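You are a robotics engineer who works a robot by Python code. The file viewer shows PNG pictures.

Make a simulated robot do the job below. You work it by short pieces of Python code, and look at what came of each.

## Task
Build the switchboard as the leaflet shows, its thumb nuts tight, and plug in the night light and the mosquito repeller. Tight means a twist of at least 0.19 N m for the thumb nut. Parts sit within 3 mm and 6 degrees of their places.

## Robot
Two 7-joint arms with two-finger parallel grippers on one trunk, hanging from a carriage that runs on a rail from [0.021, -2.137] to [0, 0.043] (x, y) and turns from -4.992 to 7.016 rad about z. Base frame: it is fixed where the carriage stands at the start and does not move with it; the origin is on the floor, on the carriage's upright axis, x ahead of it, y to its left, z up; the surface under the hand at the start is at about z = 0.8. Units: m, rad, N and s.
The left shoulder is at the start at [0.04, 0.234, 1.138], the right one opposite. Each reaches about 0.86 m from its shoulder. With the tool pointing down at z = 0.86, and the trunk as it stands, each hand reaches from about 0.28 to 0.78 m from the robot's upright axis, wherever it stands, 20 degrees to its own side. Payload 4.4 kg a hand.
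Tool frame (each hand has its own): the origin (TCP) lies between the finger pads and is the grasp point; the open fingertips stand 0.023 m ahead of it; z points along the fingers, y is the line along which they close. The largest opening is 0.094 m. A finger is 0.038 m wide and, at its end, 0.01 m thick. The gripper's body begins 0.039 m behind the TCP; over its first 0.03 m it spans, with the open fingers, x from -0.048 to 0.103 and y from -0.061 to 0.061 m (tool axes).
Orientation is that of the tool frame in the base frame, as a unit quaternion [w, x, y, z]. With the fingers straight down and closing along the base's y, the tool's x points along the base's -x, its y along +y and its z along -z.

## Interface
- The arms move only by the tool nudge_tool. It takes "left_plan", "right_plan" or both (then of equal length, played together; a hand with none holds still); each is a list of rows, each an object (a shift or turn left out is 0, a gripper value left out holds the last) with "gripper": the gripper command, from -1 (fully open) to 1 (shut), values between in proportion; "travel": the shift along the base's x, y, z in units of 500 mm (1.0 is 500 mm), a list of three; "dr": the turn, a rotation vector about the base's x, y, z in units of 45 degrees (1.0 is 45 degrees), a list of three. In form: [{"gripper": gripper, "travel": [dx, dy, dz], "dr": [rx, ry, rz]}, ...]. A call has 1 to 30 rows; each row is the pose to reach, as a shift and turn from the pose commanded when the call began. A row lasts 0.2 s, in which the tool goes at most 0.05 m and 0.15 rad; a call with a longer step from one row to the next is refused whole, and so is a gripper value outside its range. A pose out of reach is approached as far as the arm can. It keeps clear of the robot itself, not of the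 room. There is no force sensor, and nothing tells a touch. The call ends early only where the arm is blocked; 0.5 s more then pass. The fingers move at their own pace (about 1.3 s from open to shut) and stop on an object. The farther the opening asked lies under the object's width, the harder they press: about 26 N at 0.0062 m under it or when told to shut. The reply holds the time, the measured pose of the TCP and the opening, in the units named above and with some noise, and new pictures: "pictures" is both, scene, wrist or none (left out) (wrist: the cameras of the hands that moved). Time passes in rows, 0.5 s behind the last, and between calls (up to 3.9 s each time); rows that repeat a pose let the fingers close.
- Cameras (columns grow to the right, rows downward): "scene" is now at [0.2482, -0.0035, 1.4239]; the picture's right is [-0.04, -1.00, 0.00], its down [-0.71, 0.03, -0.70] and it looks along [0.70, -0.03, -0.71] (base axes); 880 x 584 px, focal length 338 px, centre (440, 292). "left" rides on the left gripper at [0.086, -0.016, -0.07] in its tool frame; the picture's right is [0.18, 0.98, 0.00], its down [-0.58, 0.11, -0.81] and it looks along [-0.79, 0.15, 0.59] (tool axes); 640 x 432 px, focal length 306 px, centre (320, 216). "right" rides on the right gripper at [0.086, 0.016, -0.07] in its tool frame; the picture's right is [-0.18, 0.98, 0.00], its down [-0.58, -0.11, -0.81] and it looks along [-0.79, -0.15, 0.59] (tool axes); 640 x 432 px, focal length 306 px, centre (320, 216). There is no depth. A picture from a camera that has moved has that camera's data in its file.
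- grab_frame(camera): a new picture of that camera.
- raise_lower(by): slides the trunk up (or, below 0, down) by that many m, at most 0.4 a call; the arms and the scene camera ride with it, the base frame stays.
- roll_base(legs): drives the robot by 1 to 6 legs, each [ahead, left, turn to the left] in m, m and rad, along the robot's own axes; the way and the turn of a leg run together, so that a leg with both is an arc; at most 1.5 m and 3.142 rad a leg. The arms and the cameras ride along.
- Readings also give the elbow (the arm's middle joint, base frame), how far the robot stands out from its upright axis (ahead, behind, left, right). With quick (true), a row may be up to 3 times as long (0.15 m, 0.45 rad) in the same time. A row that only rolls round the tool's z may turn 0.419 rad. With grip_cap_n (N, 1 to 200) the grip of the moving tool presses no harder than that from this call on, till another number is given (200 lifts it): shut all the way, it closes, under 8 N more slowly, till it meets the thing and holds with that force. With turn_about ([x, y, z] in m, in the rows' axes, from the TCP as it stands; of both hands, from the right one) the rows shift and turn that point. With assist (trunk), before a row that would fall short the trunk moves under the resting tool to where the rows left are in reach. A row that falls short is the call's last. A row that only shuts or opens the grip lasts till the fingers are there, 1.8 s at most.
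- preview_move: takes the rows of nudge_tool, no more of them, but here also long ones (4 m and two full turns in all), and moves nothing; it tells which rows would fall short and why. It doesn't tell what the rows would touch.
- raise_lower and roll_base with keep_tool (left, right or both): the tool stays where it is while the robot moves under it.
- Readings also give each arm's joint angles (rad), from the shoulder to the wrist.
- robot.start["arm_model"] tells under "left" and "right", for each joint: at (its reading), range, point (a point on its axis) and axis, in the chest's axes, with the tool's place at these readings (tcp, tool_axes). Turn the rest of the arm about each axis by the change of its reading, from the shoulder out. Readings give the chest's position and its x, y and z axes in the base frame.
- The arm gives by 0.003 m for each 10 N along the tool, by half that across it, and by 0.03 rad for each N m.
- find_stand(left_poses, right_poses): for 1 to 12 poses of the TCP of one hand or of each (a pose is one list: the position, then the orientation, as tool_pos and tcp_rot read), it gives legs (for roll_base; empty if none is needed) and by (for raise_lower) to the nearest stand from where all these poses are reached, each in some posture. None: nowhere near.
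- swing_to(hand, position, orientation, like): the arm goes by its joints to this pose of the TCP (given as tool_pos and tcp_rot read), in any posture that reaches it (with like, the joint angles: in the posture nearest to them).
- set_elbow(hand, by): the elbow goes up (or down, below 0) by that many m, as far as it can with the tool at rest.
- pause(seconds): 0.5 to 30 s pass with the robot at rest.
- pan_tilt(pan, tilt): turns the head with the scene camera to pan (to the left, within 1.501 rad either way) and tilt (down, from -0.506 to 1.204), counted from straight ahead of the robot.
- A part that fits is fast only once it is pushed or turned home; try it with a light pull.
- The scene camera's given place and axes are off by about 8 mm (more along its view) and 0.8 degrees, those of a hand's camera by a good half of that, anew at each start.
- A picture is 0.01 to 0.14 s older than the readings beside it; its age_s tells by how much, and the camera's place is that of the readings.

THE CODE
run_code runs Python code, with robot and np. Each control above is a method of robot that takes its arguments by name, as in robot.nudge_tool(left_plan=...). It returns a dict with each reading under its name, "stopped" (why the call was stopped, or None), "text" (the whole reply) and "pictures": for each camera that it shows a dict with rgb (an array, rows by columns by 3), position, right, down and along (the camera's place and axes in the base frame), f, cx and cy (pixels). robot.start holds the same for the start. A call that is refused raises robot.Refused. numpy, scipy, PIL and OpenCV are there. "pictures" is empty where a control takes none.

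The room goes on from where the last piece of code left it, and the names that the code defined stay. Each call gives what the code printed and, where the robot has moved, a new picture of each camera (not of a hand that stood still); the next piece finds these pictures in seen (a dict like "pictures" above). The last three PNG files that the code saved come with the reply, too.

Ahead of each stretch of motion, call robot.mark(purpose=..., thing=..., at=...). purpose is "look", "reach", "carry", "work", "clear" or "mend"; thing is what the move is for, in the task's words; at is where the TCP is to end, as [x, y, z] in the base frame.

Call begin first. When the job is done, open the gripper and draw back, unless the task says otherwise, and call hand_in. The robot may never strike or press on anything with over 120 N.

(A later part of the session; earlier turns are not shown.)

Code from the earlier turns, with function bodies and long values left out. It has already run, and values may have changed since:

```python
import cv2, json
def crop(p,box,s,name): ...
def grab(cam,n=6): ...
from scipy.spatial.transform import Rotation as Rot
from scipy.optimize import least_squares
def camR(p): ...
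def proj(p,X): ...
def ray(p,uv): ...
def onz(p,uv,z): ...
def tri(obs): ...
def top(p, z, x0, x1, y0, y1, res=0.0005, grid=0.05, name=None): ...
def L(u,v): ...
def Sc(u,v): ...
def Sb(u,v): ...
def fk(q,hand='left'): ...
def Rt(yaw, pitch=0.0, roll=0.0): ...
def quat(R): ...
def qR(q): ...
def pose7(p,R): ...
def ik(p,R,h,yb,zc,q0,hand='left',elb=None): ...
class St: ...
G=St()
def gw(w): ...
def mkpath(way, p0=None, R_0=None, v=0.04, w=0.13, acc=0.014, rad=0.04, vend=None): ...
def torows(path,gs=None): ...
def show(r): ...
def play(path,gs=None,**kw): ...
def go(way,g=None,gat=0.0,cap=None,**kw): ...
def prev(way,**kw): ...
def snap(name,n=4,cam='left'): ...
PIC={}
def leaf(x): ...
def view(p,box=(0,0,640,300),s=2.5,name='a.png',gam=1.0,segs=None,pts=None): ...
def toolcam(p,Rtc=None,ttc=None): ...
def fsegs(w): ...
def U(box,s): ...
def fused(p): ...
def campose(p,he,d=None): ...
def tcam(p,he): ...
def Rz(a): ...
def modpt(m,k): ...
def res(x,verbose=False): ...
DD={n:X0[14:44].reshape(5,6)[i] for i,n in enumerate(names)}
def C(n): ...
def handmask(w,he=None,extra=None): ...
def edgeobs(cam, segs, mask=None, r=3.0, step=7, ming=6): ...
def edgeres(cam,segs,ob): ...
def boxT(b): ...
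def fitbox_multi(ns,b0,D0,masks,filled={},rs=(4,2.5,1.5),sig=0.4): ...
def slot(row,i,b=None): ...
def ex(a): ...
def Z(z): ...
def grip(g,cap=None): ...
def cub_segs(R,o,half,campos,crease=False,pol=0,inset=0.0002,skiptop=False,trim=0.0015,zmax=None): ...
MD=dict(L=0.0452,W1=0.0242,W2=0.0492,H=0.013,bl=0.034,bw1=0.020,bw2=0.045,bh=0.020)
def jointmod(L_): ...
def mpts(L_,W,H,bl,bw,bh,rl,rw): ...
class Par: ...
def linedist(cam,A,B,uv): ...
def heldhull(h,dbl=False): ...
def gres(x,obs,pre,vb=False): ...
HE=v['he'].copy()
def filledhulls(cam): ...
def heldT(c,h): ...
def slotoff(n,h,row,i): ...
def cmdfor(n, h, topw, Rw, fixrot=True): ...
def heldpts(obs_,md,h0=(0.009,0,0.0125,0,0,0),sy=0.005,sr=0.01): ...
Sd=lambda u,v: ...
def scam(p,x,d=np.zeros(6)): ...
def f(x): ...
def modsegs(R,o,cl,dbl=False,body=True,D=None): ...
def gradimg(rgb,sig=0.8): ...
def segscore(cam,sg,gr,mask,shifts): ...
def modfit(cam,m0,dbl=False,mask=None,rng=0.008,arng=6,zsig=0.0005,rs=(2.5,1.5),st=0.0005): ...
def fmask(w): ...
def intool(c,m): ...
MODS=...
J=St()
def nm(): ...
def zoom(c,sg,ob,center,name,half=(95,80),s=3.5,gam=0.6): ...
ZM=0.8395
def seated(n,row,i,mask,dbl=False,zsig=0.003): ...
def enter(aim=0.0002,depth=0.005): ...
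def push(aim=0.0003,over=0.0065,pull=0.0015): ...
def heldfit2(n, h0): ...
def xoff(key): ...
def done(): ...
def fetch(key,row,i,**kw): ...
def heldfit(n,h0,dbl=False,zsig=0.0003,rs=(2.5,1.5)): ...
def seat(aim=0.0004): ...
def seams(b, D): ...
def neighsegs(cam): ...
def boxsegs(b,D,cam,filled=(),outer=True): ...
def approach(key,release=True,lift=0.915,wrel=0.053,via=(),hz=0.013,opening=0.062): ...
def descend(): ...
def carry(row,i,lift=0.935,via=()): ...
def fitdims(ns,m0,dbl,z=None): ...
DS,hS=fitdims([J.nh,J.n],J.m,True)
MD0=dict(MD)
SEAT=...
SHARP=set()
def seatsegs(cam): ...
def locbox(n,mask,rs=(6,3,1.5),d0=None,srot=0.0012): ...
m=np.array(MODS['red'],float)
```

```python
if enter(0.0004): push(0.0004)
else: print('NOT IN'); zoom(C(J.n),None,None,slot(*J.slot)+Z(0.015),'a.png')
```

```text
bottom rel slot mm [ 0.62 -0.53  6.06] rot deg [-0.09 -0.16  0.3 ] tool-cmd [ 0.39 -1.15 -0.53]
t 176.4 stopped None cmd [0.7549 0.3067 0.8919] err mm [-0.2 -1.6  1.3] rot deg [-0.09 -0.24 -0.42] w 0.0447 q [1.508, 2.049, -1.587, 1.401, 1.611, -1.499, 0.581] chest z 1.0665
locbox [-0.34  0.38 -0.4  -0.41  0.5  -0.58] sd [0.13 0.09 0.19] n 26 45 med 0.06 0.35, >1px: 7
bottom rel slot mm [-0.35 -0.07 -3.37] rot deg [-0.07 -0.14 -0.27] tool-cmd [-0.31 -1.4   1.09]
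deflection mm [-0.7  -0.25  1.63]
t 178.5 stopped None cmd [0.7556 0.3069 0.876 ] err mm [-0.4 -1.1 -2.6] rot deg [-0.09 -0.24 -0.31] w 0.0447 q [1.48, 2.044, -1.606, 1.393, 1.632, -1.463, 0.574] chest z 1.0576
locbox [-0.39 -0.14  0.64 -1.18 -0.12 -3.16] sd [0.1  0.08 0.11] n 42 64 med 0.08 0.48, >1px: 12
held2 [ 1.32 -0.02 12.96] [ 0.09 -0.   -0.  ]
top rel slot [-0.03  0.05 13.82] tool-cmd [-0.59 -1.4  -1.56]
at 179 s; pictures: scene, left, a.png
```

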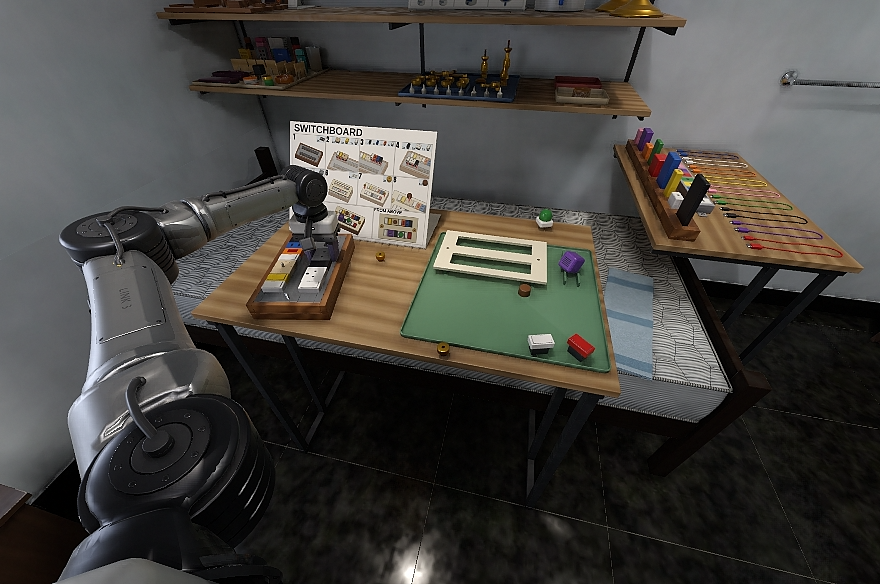

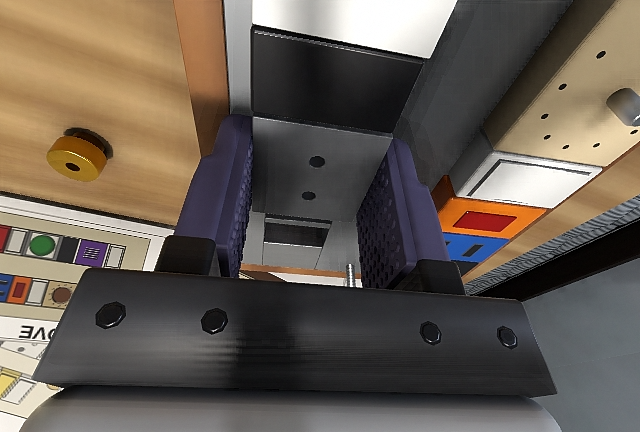

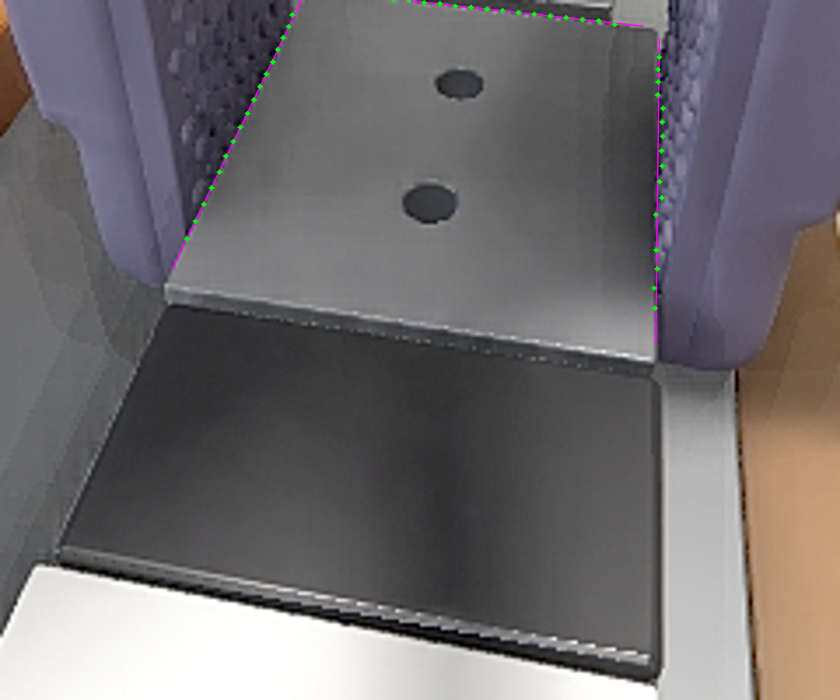

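```python
SEAT[(1,3)]=(0.0,0.05); SHARP.add((1,3)); MD.update(MD0); HT=MD['H']+MD['bh']; OFFB=np.array([0.0003,-0.001,0.0])
MODS['whiteD']=(0.6235,-0.2205,ZM,17.5)
fetch('whiteD',1,4,opening=0.058)
```

```text
t 179.4 stopped None cmd [0.7556 0.3069 0.876 ] err mm [ 1.5 -0.9  0.4] rot deg [-0.09 -0.24 -0.31] w 0.0525 q [1.48, 2.044, -1.602, 1.393, 1.632, -1.464, 0.576] chest z 1.058
t 183.2 stopped None cmd [ 0.6316 -0.2179  0.894 ] err mm [-0.5  1.1  0.1] rot deg [ 0.13 -0.1  -0.25] w 0.0578 q [1.372, 1.143, -1.34, 1.691, 1.494, -1.634, 1.859] chest z 1.0688
modfit [ 0.6239 -0.2207  0.8396] yaw 18.44 score 4.82 n 71 med 0.16 moved [ 0.4 -0.2  0.1]
in tool mm [ 8.26 -1.5  54.71] rot [ 0.1   0.09 -1.1 ]
t 184.3 stopped None cmd [ 0.6322 -0.2186  0.8524] err mm [ 0.4 -0.8  0.1] rot deg [ 0.13 -0.09 -0.3 ] w 0.0578 q [1.299, 1.134, -1.356, 1.672, 1.452, -1.552, 1.864] chest z 1.0688
modfit [ 0.6236 -0.2214  0.8397] yaw 18.65 score 4.46 n 85 med 0.23 moved [-0.3 -0.7  0.1]
in tool mm [ 9.02  0.97 12.87] rot [ 0.04  0.11 -0.31]
t 185.6 stopped None cmd [ 0.6322 -0.2186  0.8524] err mm [ 0.6 -0.9  0.1] rot deg [ 0.13 -0.09 -0.3 ] w 0.044 q [1.299, 1.134, -1.356, 1.672, 1.452, -1.55, 1.864] chest z 1.0688
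t 189.8 stopped None cmd [0.7997 0.3164 0.903 ] err mm [ 0.7 -1.6  2. ] rot deg [-0.1  -0.13 -0.18] w 0.044 q [1.372, 1.923, -1.506, 1.145, 1.684, -1.487, 0.457] chest z 1.0684
held [ 9.28 -0.05 12.73] [0.06 0.02 0.02] n 70 med 0.18
locbox [ 0.32  0.08 -1.14 -0.79  0.61 -0.97] sd [0.2  0.14 0.17] n 15 58 med 0.24 0.23, >1px: 0
bottom rel slot mm [ 1.42 -0.67  7.89] rot deg [-0.15  0.04 -0.  ] tool-cmd [ 1.29 -1.28  0.74]
at 190 s; pictures: scene, left, b.png, a.png
```

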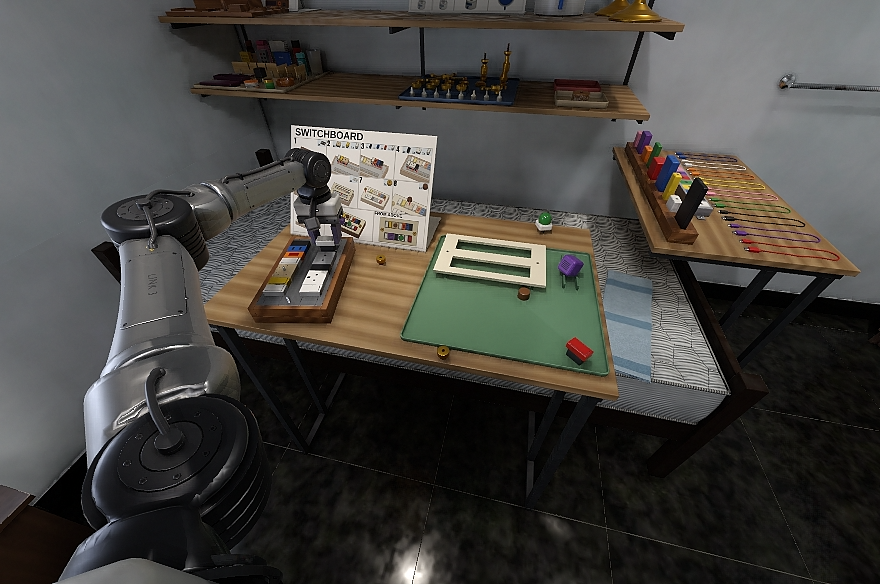

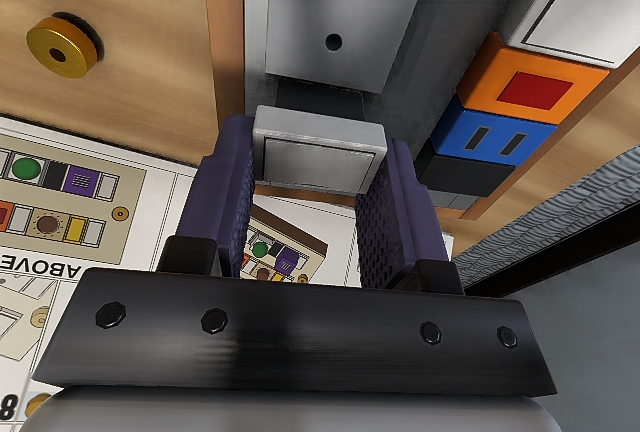

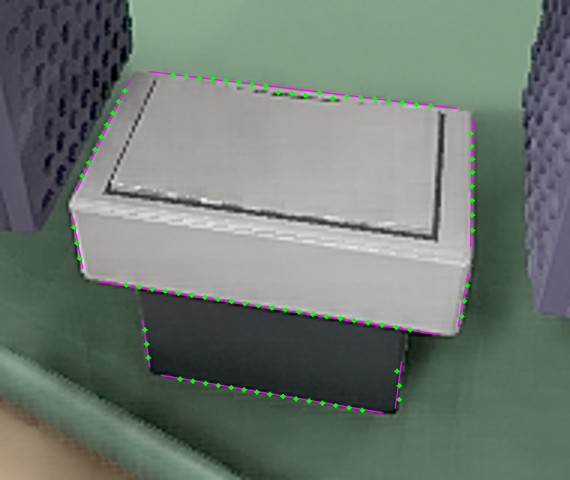

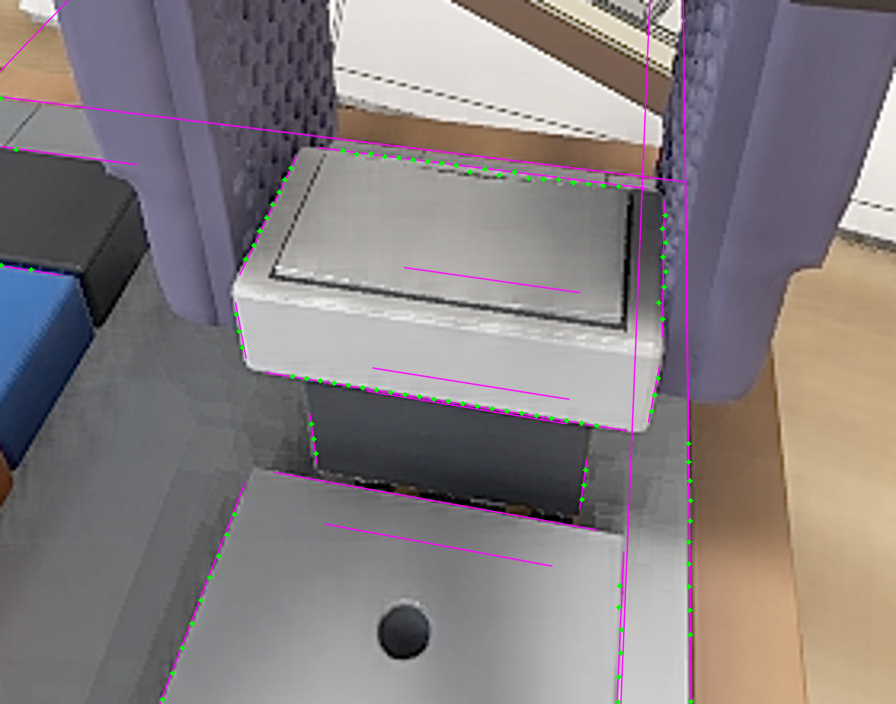

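```python
if enter(0.0004): push(0.0003)
else: print('NOT IN'); zoom(C(J.n),None,None,slot(*J.slot)+Z(0.015),'a.png')
```

```text
bottom rel slot mm [ 1.45 -0.66  7.89] rot deg [-0.14 -0.   -0.  ] tool-cmd [ 1.29 -1.28  0.74]
t 190.9 stopped None cmd [0.7985 0.3168 0.8901] err mm [ 1.4 -1.4  1.2] rot deg [-0.09 -0.24 -0.18] w 0.044 q [1.377, 1.927, -1.55, 1.154, 1.698, -1.449, 0.457] chest z 1.0684
locbox [-0.56  0.51  0.05 -0.91  0.51 -0.2 ] sd [0.18 0.11 0.13] n 28 64 med 0.10 0.27, >1px: 1
bottom rel slot mm [ 0.14  0.56 -4.3 ] rot deg [-0.14 -0.06  0.  ] tool-cmd [ 0.86 -0.8   1.45]
deflection mm [-0.42  0.48  0.7 ]
t 193.0 stopped None cmd [0.7988 0.3163 0.8753] err mm [ 1.6 -0.7 -1.2] rot deg [ 0.04 -0.34 -0.3 ] w 0.044 q [1.377, 1.92, -1.602, 1.15, 1.717, -1.398, 0.456] chest z 1.0672
locbox [-0.43  0.27 -0.7  -1.35  0.05 -0.53] sd [0.16 0.11 0.1 ] n 37 69 med 0.14 0.25, >1px: 2
held2 [ 9.33 -0.   12.69] [ 0.07  0.01 -0.05]
top rel slot [ 0.49  0.54 13.19] tool-cmd [ 1.02 -0.35 -1.72]
at 193 s; pictures: scene, left, a.png
```

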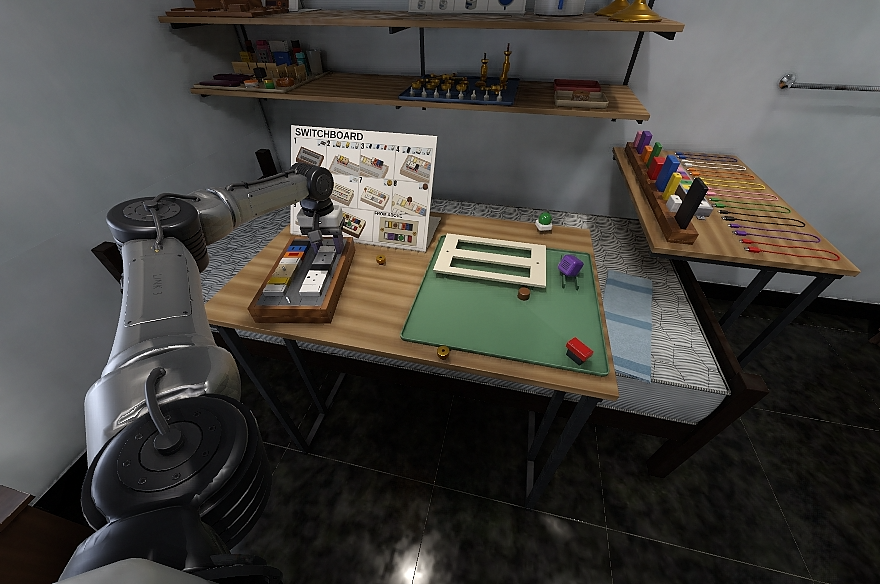

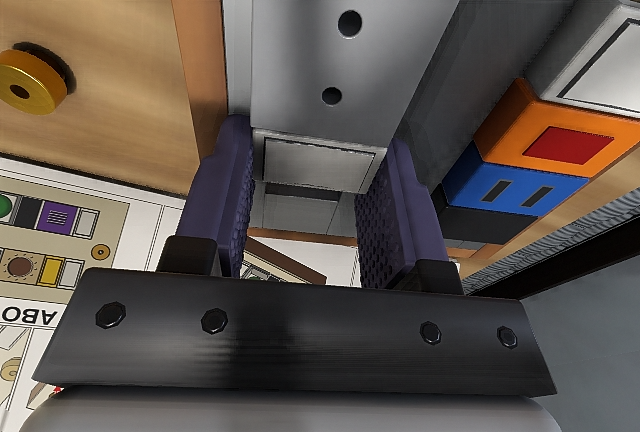

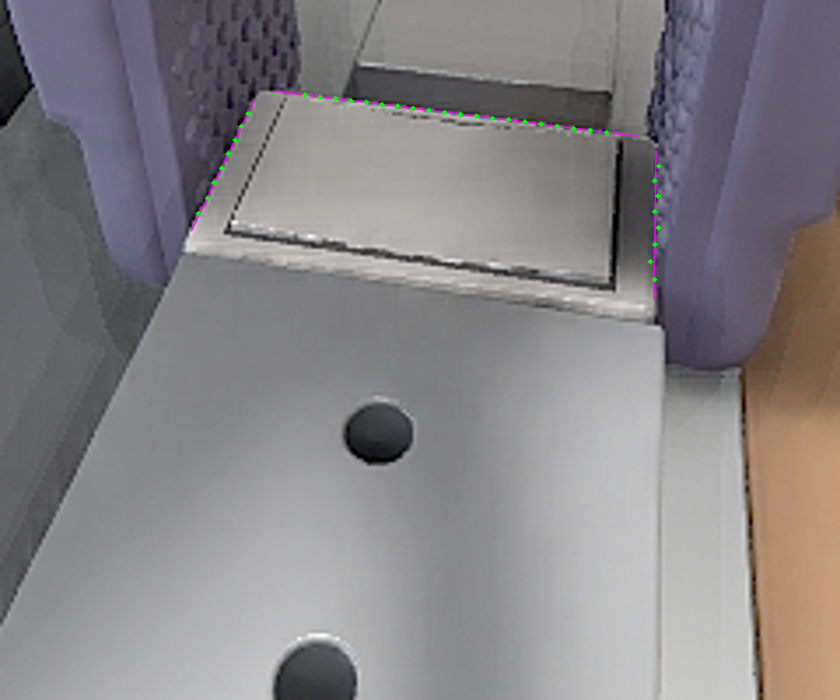

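```python
SEAT[(1,4)]=(0.3,0.5); OFFB=np.array([0.0009,-0.0008,0.0])
fetch('red',1,5)
```

```text
t 193.8 stopped None cmd [0.7988 0.3163 0.8753] err mm [ 0.7 -1.   1.6] rot deg [-0.09 -0.24 -0.3 ] w 0.0528 q [1.377, 1.922, -1.595, 1.152, 1.717, -1.407, 0.457] chest z 1.0669
t 197.9 stopped None cmd [ 0.6362 -0.3033  0.894 ] err mm [-0.  -0.7 -1.8] rot deg [-0.17  0.19 -0.15] w 0.062 q [1.412, 0.911, -1.368, 1.422, 1.466, -1.628, 0.777] chest z 1.0715
modfit [ 0.6315 -0.2967  0.8392] yaw -42.01 score 4.82 n 71 med 0.11 moved [ 1.6  0.9 -0.3]
in tool mm [ 8.71  2.23 53.34] rot [-0.18 -0.   -0.38]
t 199.0 stopped None cmd [ 0.6376 -0.302   0.8531] err mm [-0.  -0.5 -0.6] rot deg [-0.28  0.23 -0.53] w 0.062 q [1.344, 0.908, -1.375, 1.408, 1.435, -1.56, 0.768] chest z 1.0715
modfit [ 0.6311 -0.2963  0.8392] yaw -41.98 score 4.71 n 85 med 0.10 moved [-0.4  0.4 -0. ]
in tool mm [ 9.21  0.2  13.52] rot [-0.25  0.01 -0.32]
t 200.3 stopped None cmd [ 0.6376 -0.302   0.8531] err mm [-0.8  0.1  0.3] rot deg [-0.26 -0.03 -0.17] w 0.0439 q [1.346, 0.908, -1.375, 1.41, 1.431, -1.562, 0.773] chest z 1.0715
t 204.9 stopped None cmd [0.8237 0.3216 0.9037] err mm [-0.4 -0.7  0. ] rot deg [ 0.01 -0.11 -0.07] w 0.0439 q [1.421, 1.847, -1.529, 0.99, 1.662, -1.506, 0.38] chest z 1.0707
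held [ 9.19  0.05 13.92] [ 0.07 -0.01 -0.21] n 70 med 0.20
locbox [ 0.66 -0.05 -1.14 -0.12  0.15 -0.22] sd [0.12 0.1  0.17] n 24 58 med 0.14 0.22, >1px: 0
bottom rel slot mm [0.27 0.18 5.5 ] rot deg [ 0.16 -0.01  0.14] tool-cmd [ 0.33 -0.86 -1.09]
at 205 s; pictures: scene, left, b.png, a.png
```

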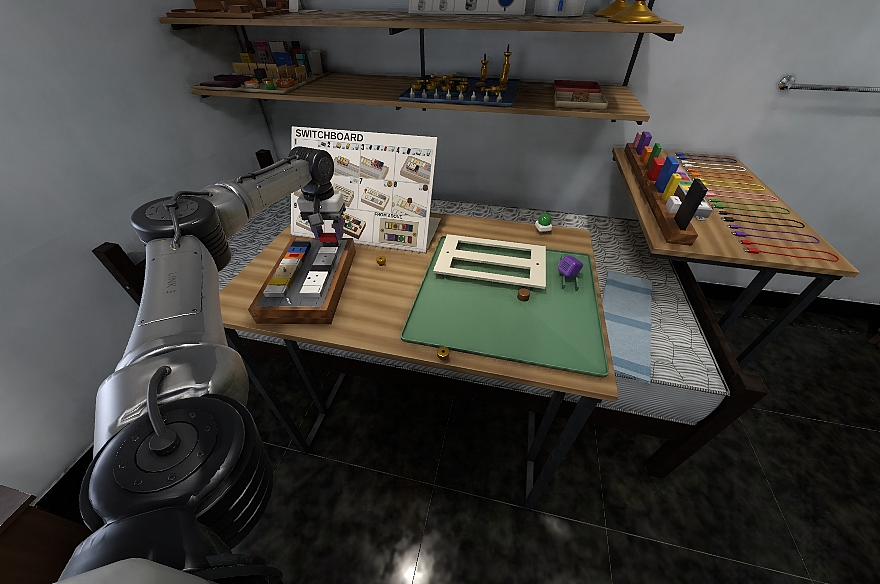

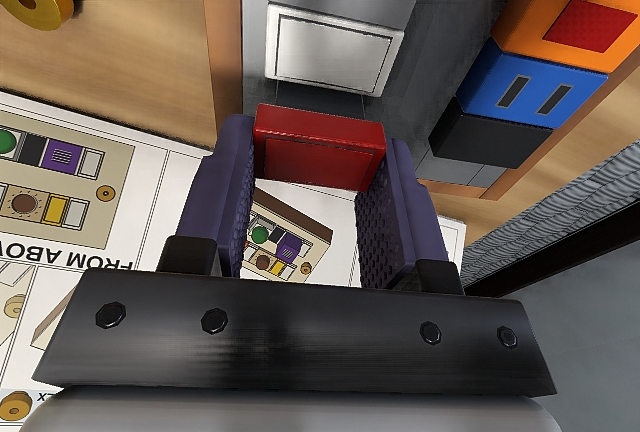

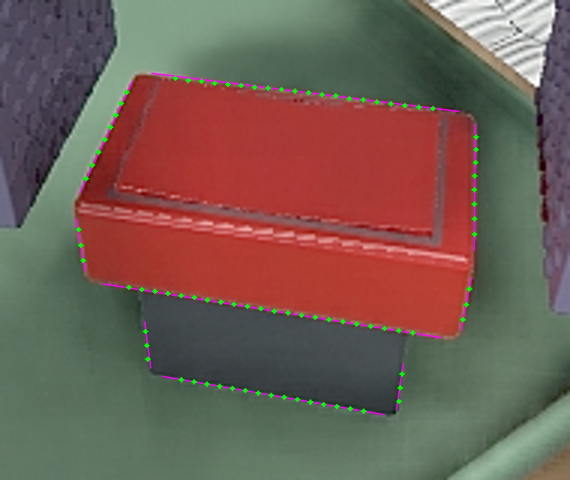

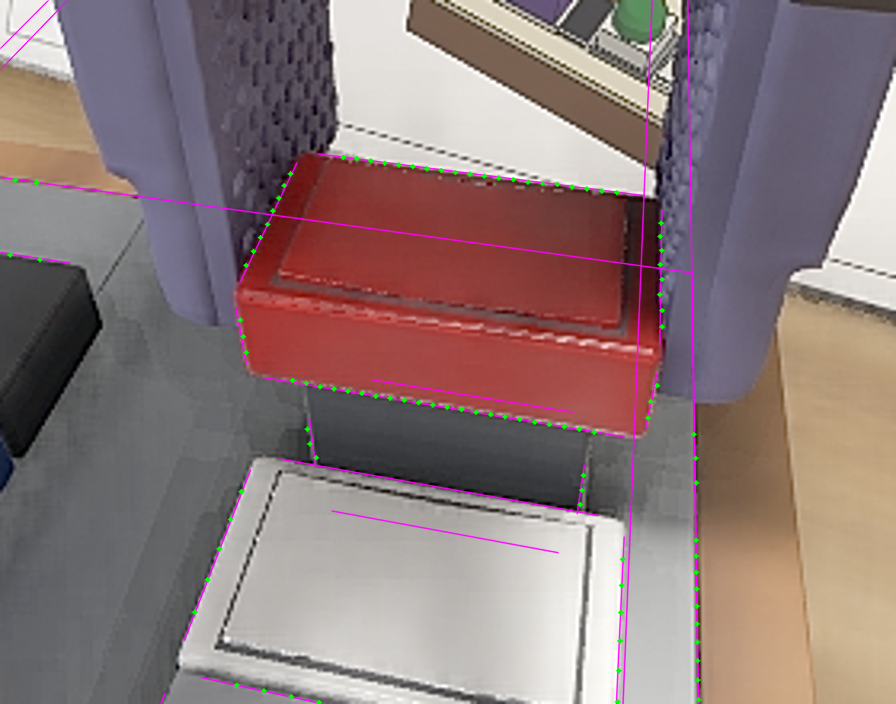

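```python
if enter(0.0004): push(0.0003)
else: print('NOT IN'); zoom(C(J.n),None,None,slot(*J.slot)+Z(0.015),'a.png')
```

```text
bottom rel slot mm [0.3  0.09 5.5 ] rot deg [ 0.01 -0.06  0.14] tool-cmd [ 0.33 -0.86 -1.09]
t 206.1 stopped None cmd [0.8238 0.3216 0.8932] err mm [ 0.5 -1.9  0.4] rot deg [-0.1  -0.13  0.03] w 0.0439 q [1.421, 1.845, -1.562, 0.99, 1.679, -1.478, 0.379] chest z 1.0707
locbox [-0.26  0.54 -0.76 -0.35  0.32  0.1 ] sd [0.11 0.08 0.16] n 24 63 med 0.09 0.20, >1px: 0
bottom rel slot mm [ 0.21 -0.33 -3.79] rot deg [-0.07 -0.07  0.11] tool-cmd [ 0.18 -1.14  0.12]
deflection mm [-0.15 -0.29  1.21]
t 208.2 stopped None cmd [0.8238 0.3219 0.8765] err mm [ 0.6 -0.8 -1.5] rot deg [ 0.16 -0.44  0.03] w 0.0439 q [1.419, 1.84, -1.623, 0.988, 1.712, -1.421, 0.375] chest z 1.0702
locbox [-0.14  0.42 -0.59 -1.66  0.34 -0.03] sd [0.1  0.07 0.11] n 36 71 med 0.05 0.39, >1px: 5
held2 [ 9.38  0.15 14.02] [ 0.09 -0.05 -0.06]
top rel slot [ 0.33  0.74 13.  ] tool-cmd [ 0.27 -0.53 -1.76]
at 208 s; pictures: scene, left, a.png
```

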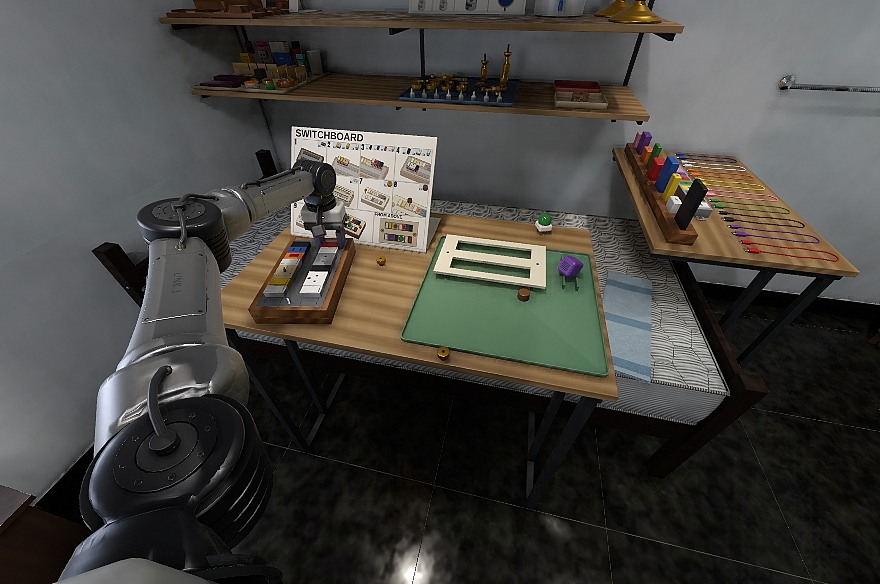

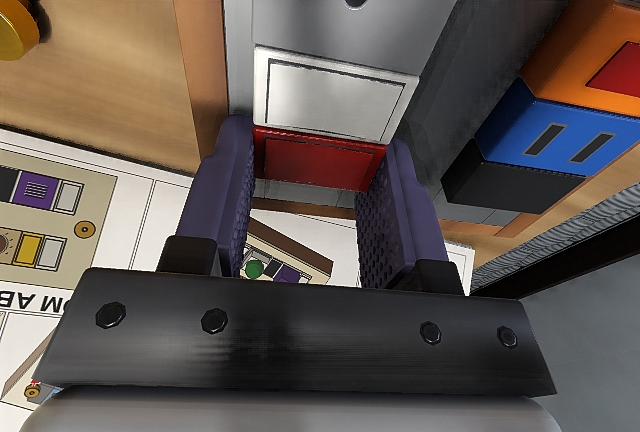

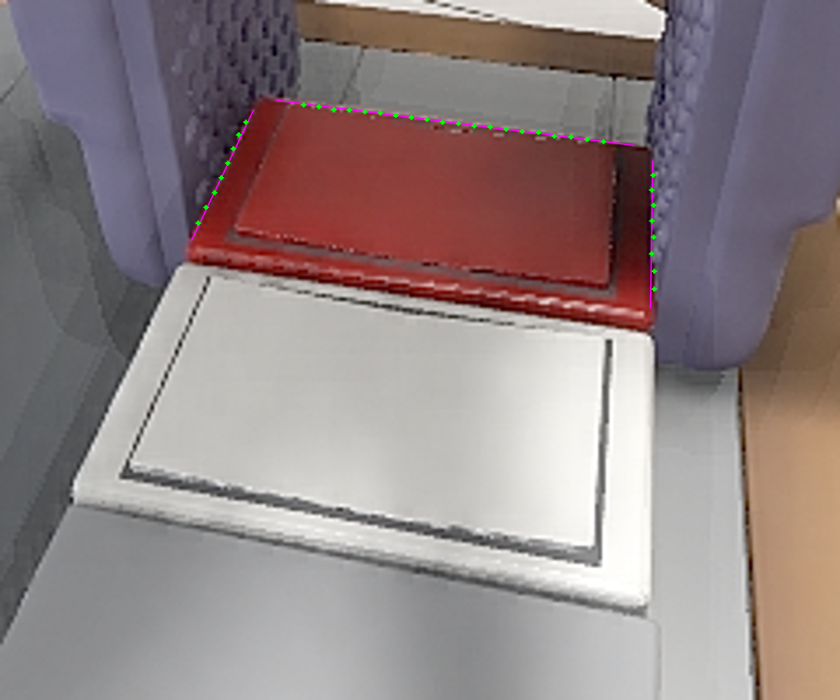

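```python
SEAT[(1,5)]=(0.1,0.6)
PD=dict(L=0.275,W=0.170,T=0.007,wl=0.202,ww=0.047,V=0.040)
def platesegs(R,o,cl,D,step=0.04):
    S_=[]; W=lambda u,v,z:o+R@np.array([u,v,z]); exx,eyy=R[:,0],R[:,1]
    def add(a,b,od,pol):
        a=np.array(a,float);b=np.array(b,float); k=int(np.ceil(np.linalg.norm(b-a)/step)); d=(b-a)/np.linalg.norm(b-a)*0.002; a=a+d;b=b-d
        for i in range(k): S_.append((W(*(a+(b-a)*i/k)),W(*(a+(b-a)*(i+1)/k)),od,pol))
    a,b=D['L']/2,D['W']/2
    for s in(-1,1):
        add((-a,s*b,0),(a,s*b,0),s*eyy,-1)
        if s*cl[1]>b+0.03: add((-a,s*b,-D['T']),(a,s*b,-D['T']),s*eyy,-1)
        add((s*a,-b,0),(s*a,b,0),s*exx,-1)
        if s*cl[0]>a+0.03: add((s*a,-b,-D['T']),(s*a,b,-D['T']),s*exx,-1)
        l=D['wl']/2; v0=s*D['V']-D['ww']/2; v1=v0+D['ww']
        add((-l,v0,0),(l,v0,0),eyy,-1); add((-l,v1,0),(l,v1,0),-eyy,-1); add((-l,v0,0),(-l,v1,0),exx,-1); add((l,v0,0),(l,v1,0),-exx,-1)
        if cl[1]>v0+0.03: add((-l+0.015,v0,-D['T']),(l-0.015,v0,-D['T']),eyy,-1)
        if cl[1]<v1-0.03: add((-l+0.015,v1,-D['T']),(l-0.015,v1,-D['T']),-eyy,-1)
    return S_
ns=['l1','l4','l5','l6','p1','p6']; pk=['L','W','T','wl','ww','V']
x=np.r_[0.8945,-0.093,0.829,np.radians(-89.6),[PD[k] for k in pk],np.ravel([DD.get(n,np.zeros(6)) for n in ns])]
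d0=x[10:].copy()
for r_ in(3,2,1.5):
    cams=[campose(PIC[n],HE,x[10+6*i:16+6*i]) for i,n in enumerate(ns)]; cls=[Rz(x[3]).T@(c['position']-x[:3]) for c in cams]
    SG=lambda x,i:platesegs(Rz(x[3]),x[:3],cls[i],dict(zip(pk,x[4:10])))
    obs=[edgeobs(c,SG(x,i),handmask(PIC[n]['w']),r_,step=12,ming=8) for i,(c,n) in enumerate(zip(cams,ns))]
    def f(x):
        dd=(x[10:]-d0).reshape(-1,6); r=[(dd[:,:3]/0.0005).ravel(),(dd[:,3:]/0.0015).ravel(),[(x[4]-0.275)/0.001,(x[7]-0.202)/0.001,(x[9]-0.04)/0.0001]]
        for i,n in enumerate(ns):
            e=edgeres(campose(PIC[n],HE,x[10+6*i:16+6*i]),SG(x,i),obs[i])/0.8; r.append(e/(1+e**2)**0.35)
        return np.concatenate(r)
    x=least_squares(f,x,x_scale=0.001,max_nfev=6).x
print(x[:3],np.degrees(x[3]),dict(zip(pk,(x[4:10]*1000).round(2).tolist())),[len(o) for o in obs]); PL=x[:4].copy(); PD=dict(zip(pk,x[4:10]))
c=campose(PIC['l5'],HE,x[22:28]); view(c,(0,0,200,280),4,'a.png',1.0,[a[:2] for a in SG(x,2)],[o[2] for o in obs[2]])
print('hole',Rz(PL[3]).T@(onz(c,np.array([107.8,191.5]),PL[2])-PL[:3])*1000)
```

```text
[ 0.8962 -0.093   0.8277] -89.40675317761175 {'L': 275.48, 'W': 170.02, 'T': 7.16, 'wl': 201.52, 'ww': 46.59, 'V': 39.97} [47, 68, 51, 35, 59, 46]
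hole [-117.6463    0.0492    0.    ]
at 208 s; pictures: a.png
```

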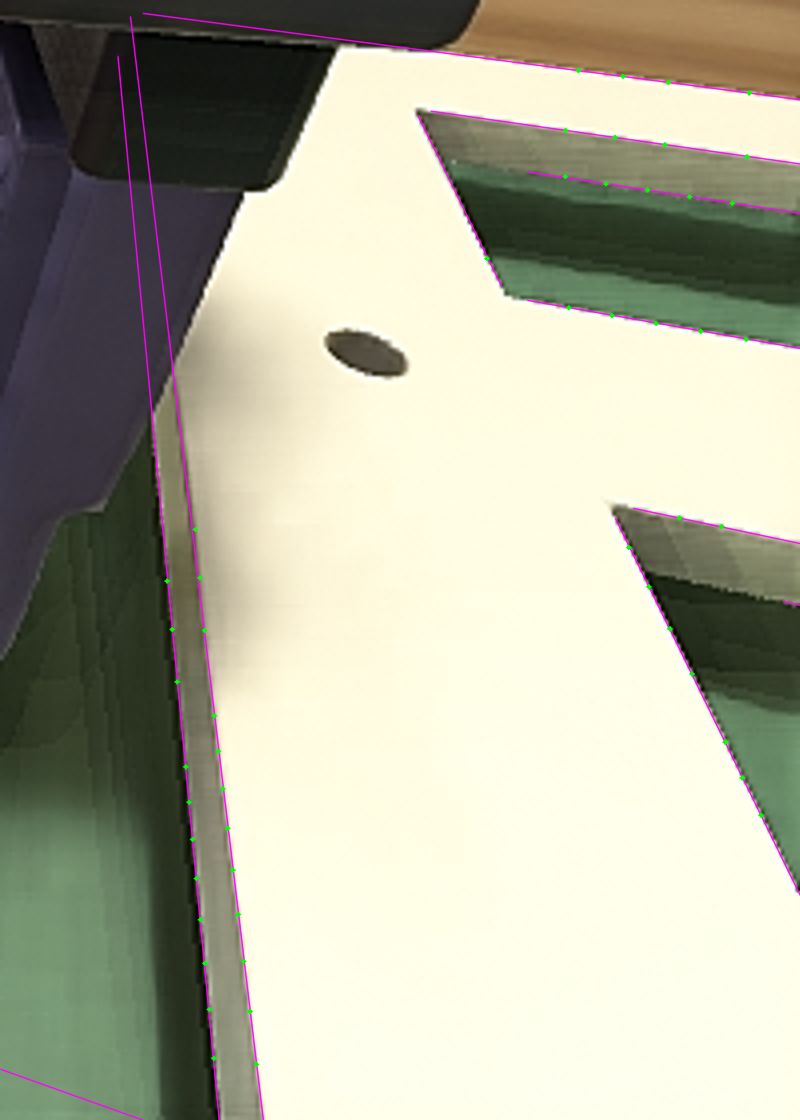

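```python
done()
def chest(r): return np.array(r['chest axes']).T
def basemove(legs,**kw):
    r0=G.last; r=robot.roll_base(legs=legs,**kw); A=chest(r)@chest(r0).T; yaw=np.arctan2(A[1,0],A[0,0])
    if not kw.get('keep_tool'):
        o0=np.array(r0['chest position']);o1=np.array(r['chest position']); o0[2]=o1[2]=0
        p1=Rz(yaw)@(G.p-o0)+o1; p2=np.array(r['left_tool_pos'])-Rz(yaw)@(np.array(r0['left_tool_pos'])-G.p)
        G.p=(p1+p2)/2; G.p[2]=p1[2]; G.R=Rz(yaw)@G.R
    G.last=r; show(r); print('base',r['robot x, y, heading'],'chest',r['chest position'],'yaw %.2f'%np.degrees(np.arctan2(chest(r)[1,0],chest(r)[0,0])),'stands out',r['stands out']); return r
PIC['r1']=grab('right',3)
robot.mark(purpose='clear',thing='red switch',at=[0.81,0.27,0.94])
grip(gw(0.050))
robot.mark(purpose='reach',thing='cover plate',at=[0.896,-0.093,0.846])
r=go([(np.r_[G.p[:2],0.93],G.R),((0.81,0.24,0.94),Rt(35))],rad=0.02)
snap('q1',4)
r=basemove([[0,0,-0.22]])
PIC['r2']=grab('right',3)
way=[((0.895,-0.093,0.915),Rt(90.6)),((0.895,-0.093,0.885),Rt(90.6))]; prev(way+[((0.897,-0.093,0.845),Rt(90.6))])
```

```text
t 209.1 stopped None cmd [0.8238 0.3219 0.8765] err mm [ 1.  -0.9 -0.3] rot deg [-0.11 -0.01  0.03] w 0.0499 q [1.419, 1.836, -1.618, 0.979, 1.714, -1.433, 0.37] chest z 1.0707
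t 210.9 stopped None cmd [0.81 0.24 0.94] err mm [ 0.7 -1.7  1.6] rot deg [-0.12 -0.4  -0.31] w 0.0499 q [1.375, 1.845, -1.353, 1.232, 1.609, -1.609, 1.019] chest z 1.0667
t 212.4 stopped None cmd [0.8419 0.0589 0.94  ] err mm [-0.5 -0.9  0.6] rot deg [-0.16 -0.38 -0.32] w 0.0499 q [1.377, 1.847, -1.353, 1.232, 1.609, -1.609, 1.016] chest z 1.0667
base [0.0019, -0.0, -1.243] chest [-0.0008, -0.0005, 1.0667] yaw -70.96 stands out [0.646, 0.1, 0.868, 0.481]
14 every row is in reach
at 212 s; pictures: scene, right, left
```

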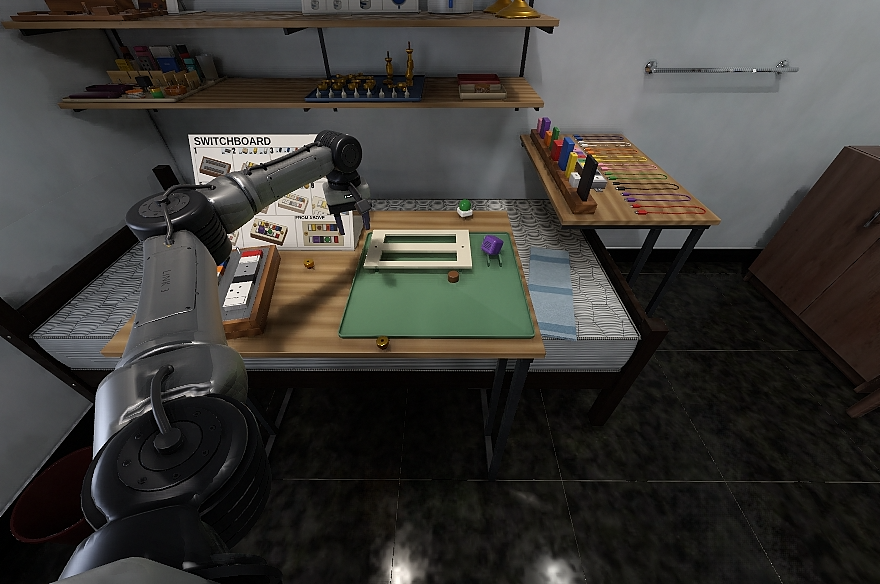

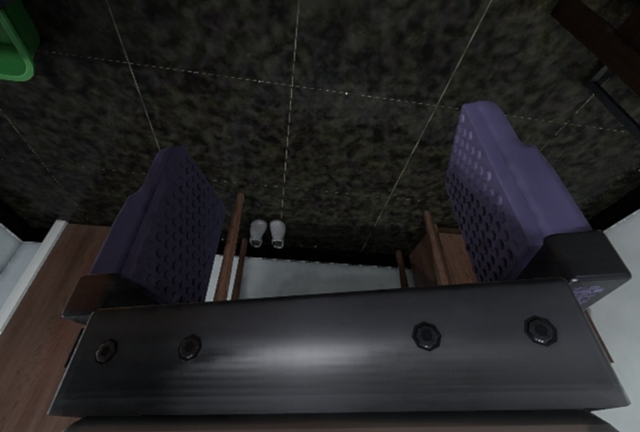

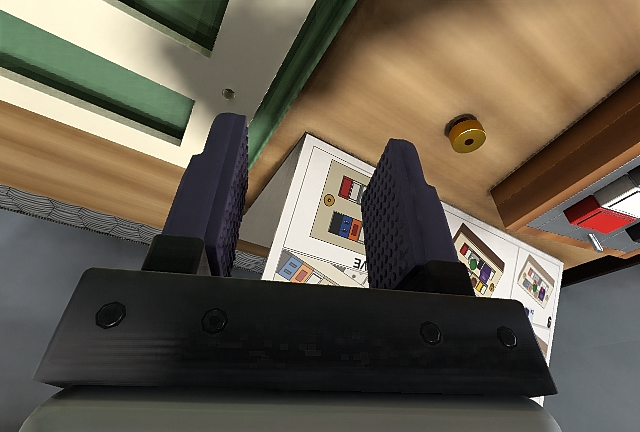

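```python
PIC['s4']=grab('scene',2); snap('q2',4)
r=go(way,rad=0.03)
def platefit(c,x0,mask,zsig=0.002,rs=(5,3,1.5),full=False):
    x=np.r_[x0[:4],0,0] if len(x0)==4 else np.array(x0); z0=x[2]; RP=lambda x:Rz(x[3])@Rot.from_rotvec([x[4],x[5],0]).as_matrix()
    for r_ in rs:
        cl=RP(x).T@(c['position']-x[:3]); sg=lambda x:platesegs(RP(x),x[:3],cl,PD); ob=edgeobs(c,sg(x),mask,r_,step=10,ming=8)
        def f(x):
            e=edgeres(c,sg(x),ob)/0.6; return np.r_[e/(1+e**2)**0.35,(x[2]-z0)/zsig,x[4:]/(0.02 if full else 0.001)]
        so=least_squares(f,x,x_scale=0.001); x=so.x
    e=edgeres(c,sg(x),ob); print('plate',x[:3],np.degrees(x[3:]).round(2),'n',len(ob),'med %.2f'%np.median(abs(e)),'sd',(np.sqrt(np.diag(np.linalg.inv(so.jac.T@so.jac)))*1000).round(2)); return x,sg(x),ob
n='q3'; snap(n,4); c=C(n); PL2=PL.copy(); PL2[3]+=np.pi; x,sg,ob=platefit(c,PL2,handmask(0.05)); intool(c,x)
def vis(c,sg): return [a[:2] for a in sg if ((np.array(a[:2])-c['position'])@c['along']).min()>0.02]
view(c,(0,0,640,300),2,'a.png',1.0,vis(c,sg),[o[2] for o in ob]);
```

```text
t 215.6 stopped None cmd [ 0.895 -0.093  0.885] err mm [ 1.1 -0.9  0.7] rot deg [ 0.16 -0.32 -0.6 ] w 0.0499 q [1.3, 1.388, -1.25, 0.761, 1.492, -1.571, 2.176] chest z 1.0667
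plate [ 0.896  -0.0933  0.8275] [90.63  0.06  0.01] n 146 med 0.15 sd [0.04 0.35 0.07 1.08 0.79 0.92]
in tool mm [-0.31 -0.3  58.59] rot [-0.25  0.1  -0.47]
at 216 s; pictures: scene, left, a.png
```

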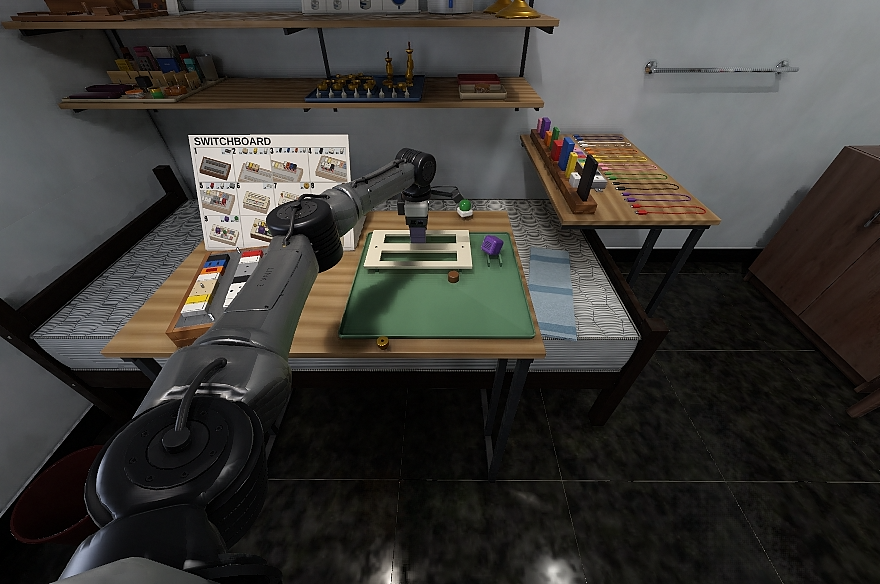

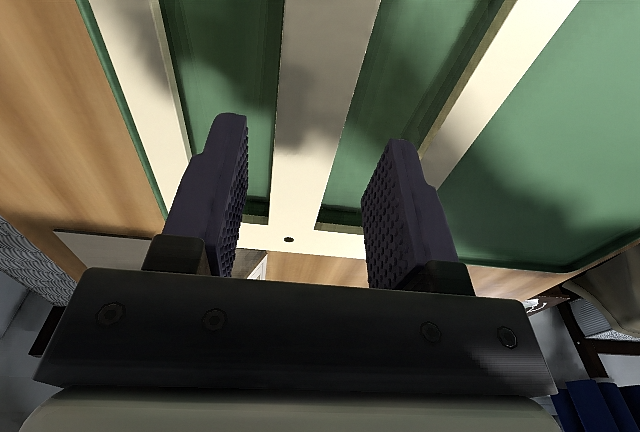

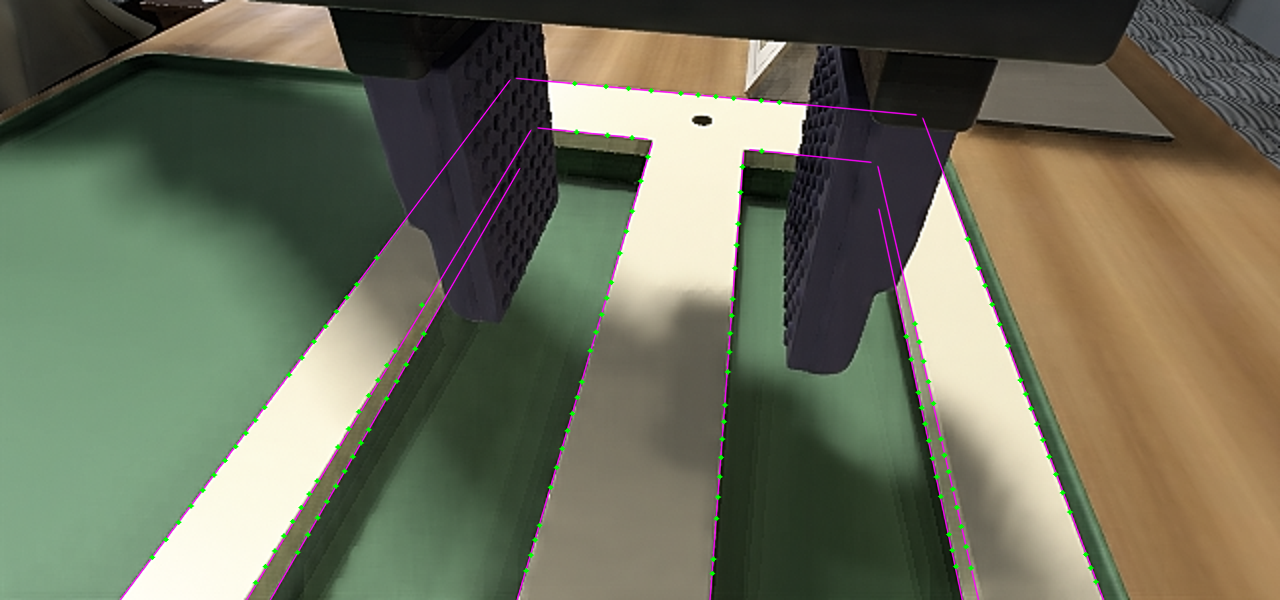

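```python
h,rv=intool(c,x); tp=G.p+c['R']@np.array([h[0],h[1],h[2]-0.0178]); Rr=G.R@Rot.from_rotvec([rv[0]*0.7,rv[1]*0.5,rv[2]]).as_matrix()
r=go([(tp,Rr)],v=0.02,acc=0.01,vend=0.005)
n='q4'; snap(n,4); c=C(n); x,sg,ob=platefit(c,x,handmask(0.05)); h,rv=intool(c,x)
view(c,(0,0,640,300),2,'a.png',1.0,vis(c,sg),[o[2] for o in ob]);
```

```text
in tool mm [-0.31 -0.3  58.59] rot [-0.25  0.1  -0.47]
t 217.1 stopped None cmd [ 0.8955 -0.0926  0.8442] err mm [-0.4 -1.7  0.5] rot deg [ 0.14 -0.42 -0.58] w 0.0499 q [1.197, 1.368, -1.257, 0.733, 1.557, -1.478, 2.171] chest z 1.0667
plate [ 0.8955 -0.1486  0.8269] [90.69  0.18  0.05] n 169 med 0.22 sd [0.04 0.42 0.04 1.   0.6  0.84]
in tool mm [54.39  0.09 18.11] rot [-0.15  0.02 -0.07]
at 217 s; pictures: scene, left, a.png
```

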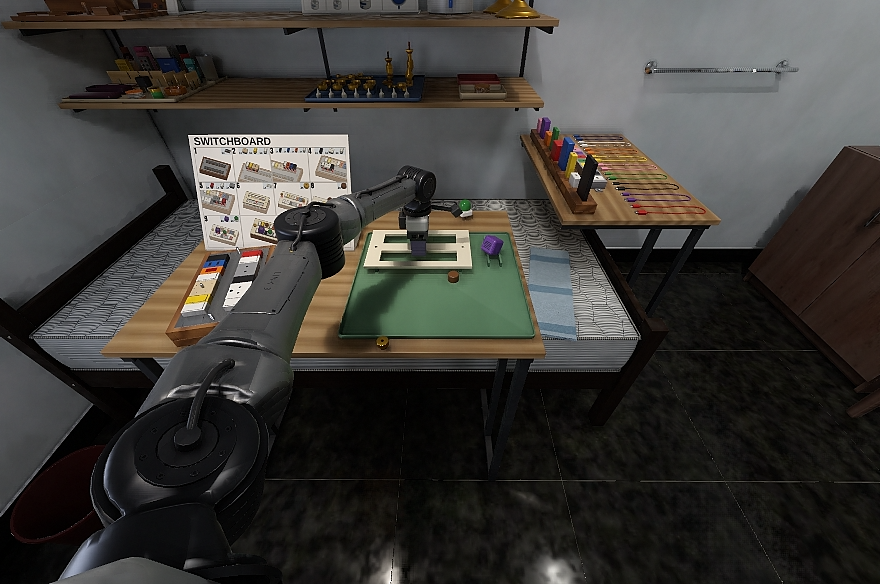

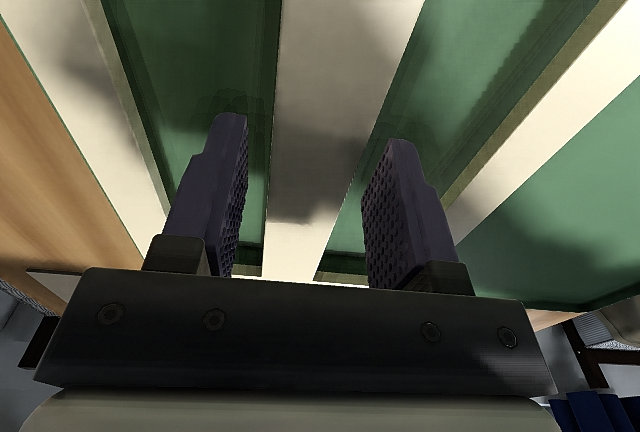

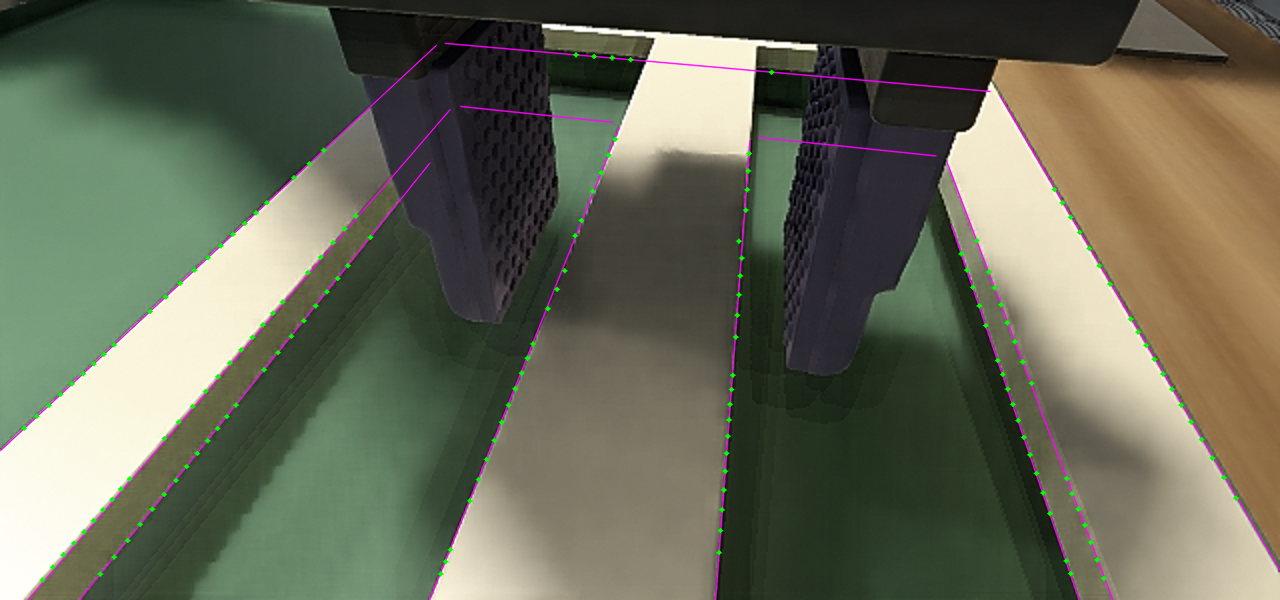

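```python
def tightmask(w):
    m=cv2.erode(handmask(w),np.ones((5,5),np.uint8)); m[255:296,240:365]=0
    cv2.fillConvexPoly(m,np.array([[85,268],[525,301],[640,432],[0,432]],np.int32),1); return m
_ps=platesegs
def platesegs(R,o,cl,D,step=0.04):
    S_=_ps(R,o,cl,D,step); l=D['wl']/2; W=lambda u,v,z:o+R@np.array([u,v,z]); b=D['V']-D['ww']/2
    for s in(-1,1):
        for z in(0,-D['T']): S_.append((W(l,s*(b+0.002),z),W(l,s*(b+0.016),z),-R[:,0],-1))
    return S_
def platefit(c,x0,mask,zsig=0.002,rs=(5,3,1.5),tsig=0.001,xsig=0.002):
    x=np.r_[x0[:4],0,0] if len(x0)==4 else np.array(x0); xi=x.copy(); RP=lambda x:Rz(x[3])@Rot.from_rotvec([x[4],x[5],0]).as_matrix()
    for r_ in rs:
        cl=RP(x).T@(c['position']-x[:3]); sg=lambda x:platesegs(RP(x),x[:3],cl,PD); ob=edgeobs(c,sg(x),mask,r_,step=7,ming=8)
        def f(x):
            e=edgeres(c,sg(x),ob)/0.7; return np.r_[e/(1+e**2)**0.35,(x[2]-xi[2])/zsig,(x[:2]-xi[:2])/xsig,(x[4:]-xi[4:])/tsig]
        so=least_squares(f,x,x_scale=0.001); x=so.x
    e=edgeres(c,sg(x),ob); print('plate',x[:3],np.degrees(x[3:]).round(2),'n',len(ob),'med %.2f'%np.median(abs(e)),'sd',(np.sqrt(np.diag(np.linalg.inv(so.jac.T@so.jac)))*1000).round(2)); return x,sg(x),ob
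for n in('q3','q4'):
    c=C(n)
    for ts in(0.001,0.01):
        x,sg,ob=platefit(c,np.array([0.8958,-0.0933,0.8272,np.radians(90.65)]),tightmask(0.05),rs=(2.5,1.5,1.5),tsig=ts,xsig=0.004); h,rv=intool(c,x)
view(c,(200,200,400,300),6,'a.png',1.0,vis(c,sg),[o[2] for o in ob]);
```

```text
plate [ 0.8961 -0.0934  0.8275] [90.63  0.06  0.01] n 228 med 0.15 sd [0.03 0.29 0.06 0.97 0.77 0.9 ]
in tool mm [-0.21 -0.3  58.58] rot [-0.25  0.1  -0.47]
plate [ 0.8961 -0.0934  0.8275] [90.64  0.16  0.01] n 228 med 0.16 sd [0.04 0.49 0.06 0.96 1.21 2.07]
in tool mm [-0.21 -0.34 58.59] rot [-0.25  0.1  -0.48]
plate [ 0.8949 -0.0941  0.8269] [90.67  0.21  0.04] n 276 med 0.20 sd [0.03 0.38 0.04 0.72 0.52 0.8 ]
in tool mm [-0.15  0.13 18.2 ] rot [-0.15  0.02 -0.05]
plate [ 0.8949 -0.0939  0.8268] [90.66  0.3   0.09] n 278 med 0.18 sd [0.04 0.47 0.05 0.72 0.6  1.28]
in tool mm [-0.39  0.07 18.24] rot [-0.15  0.02 -0.04]
at 217 s; pictures: a.png
```

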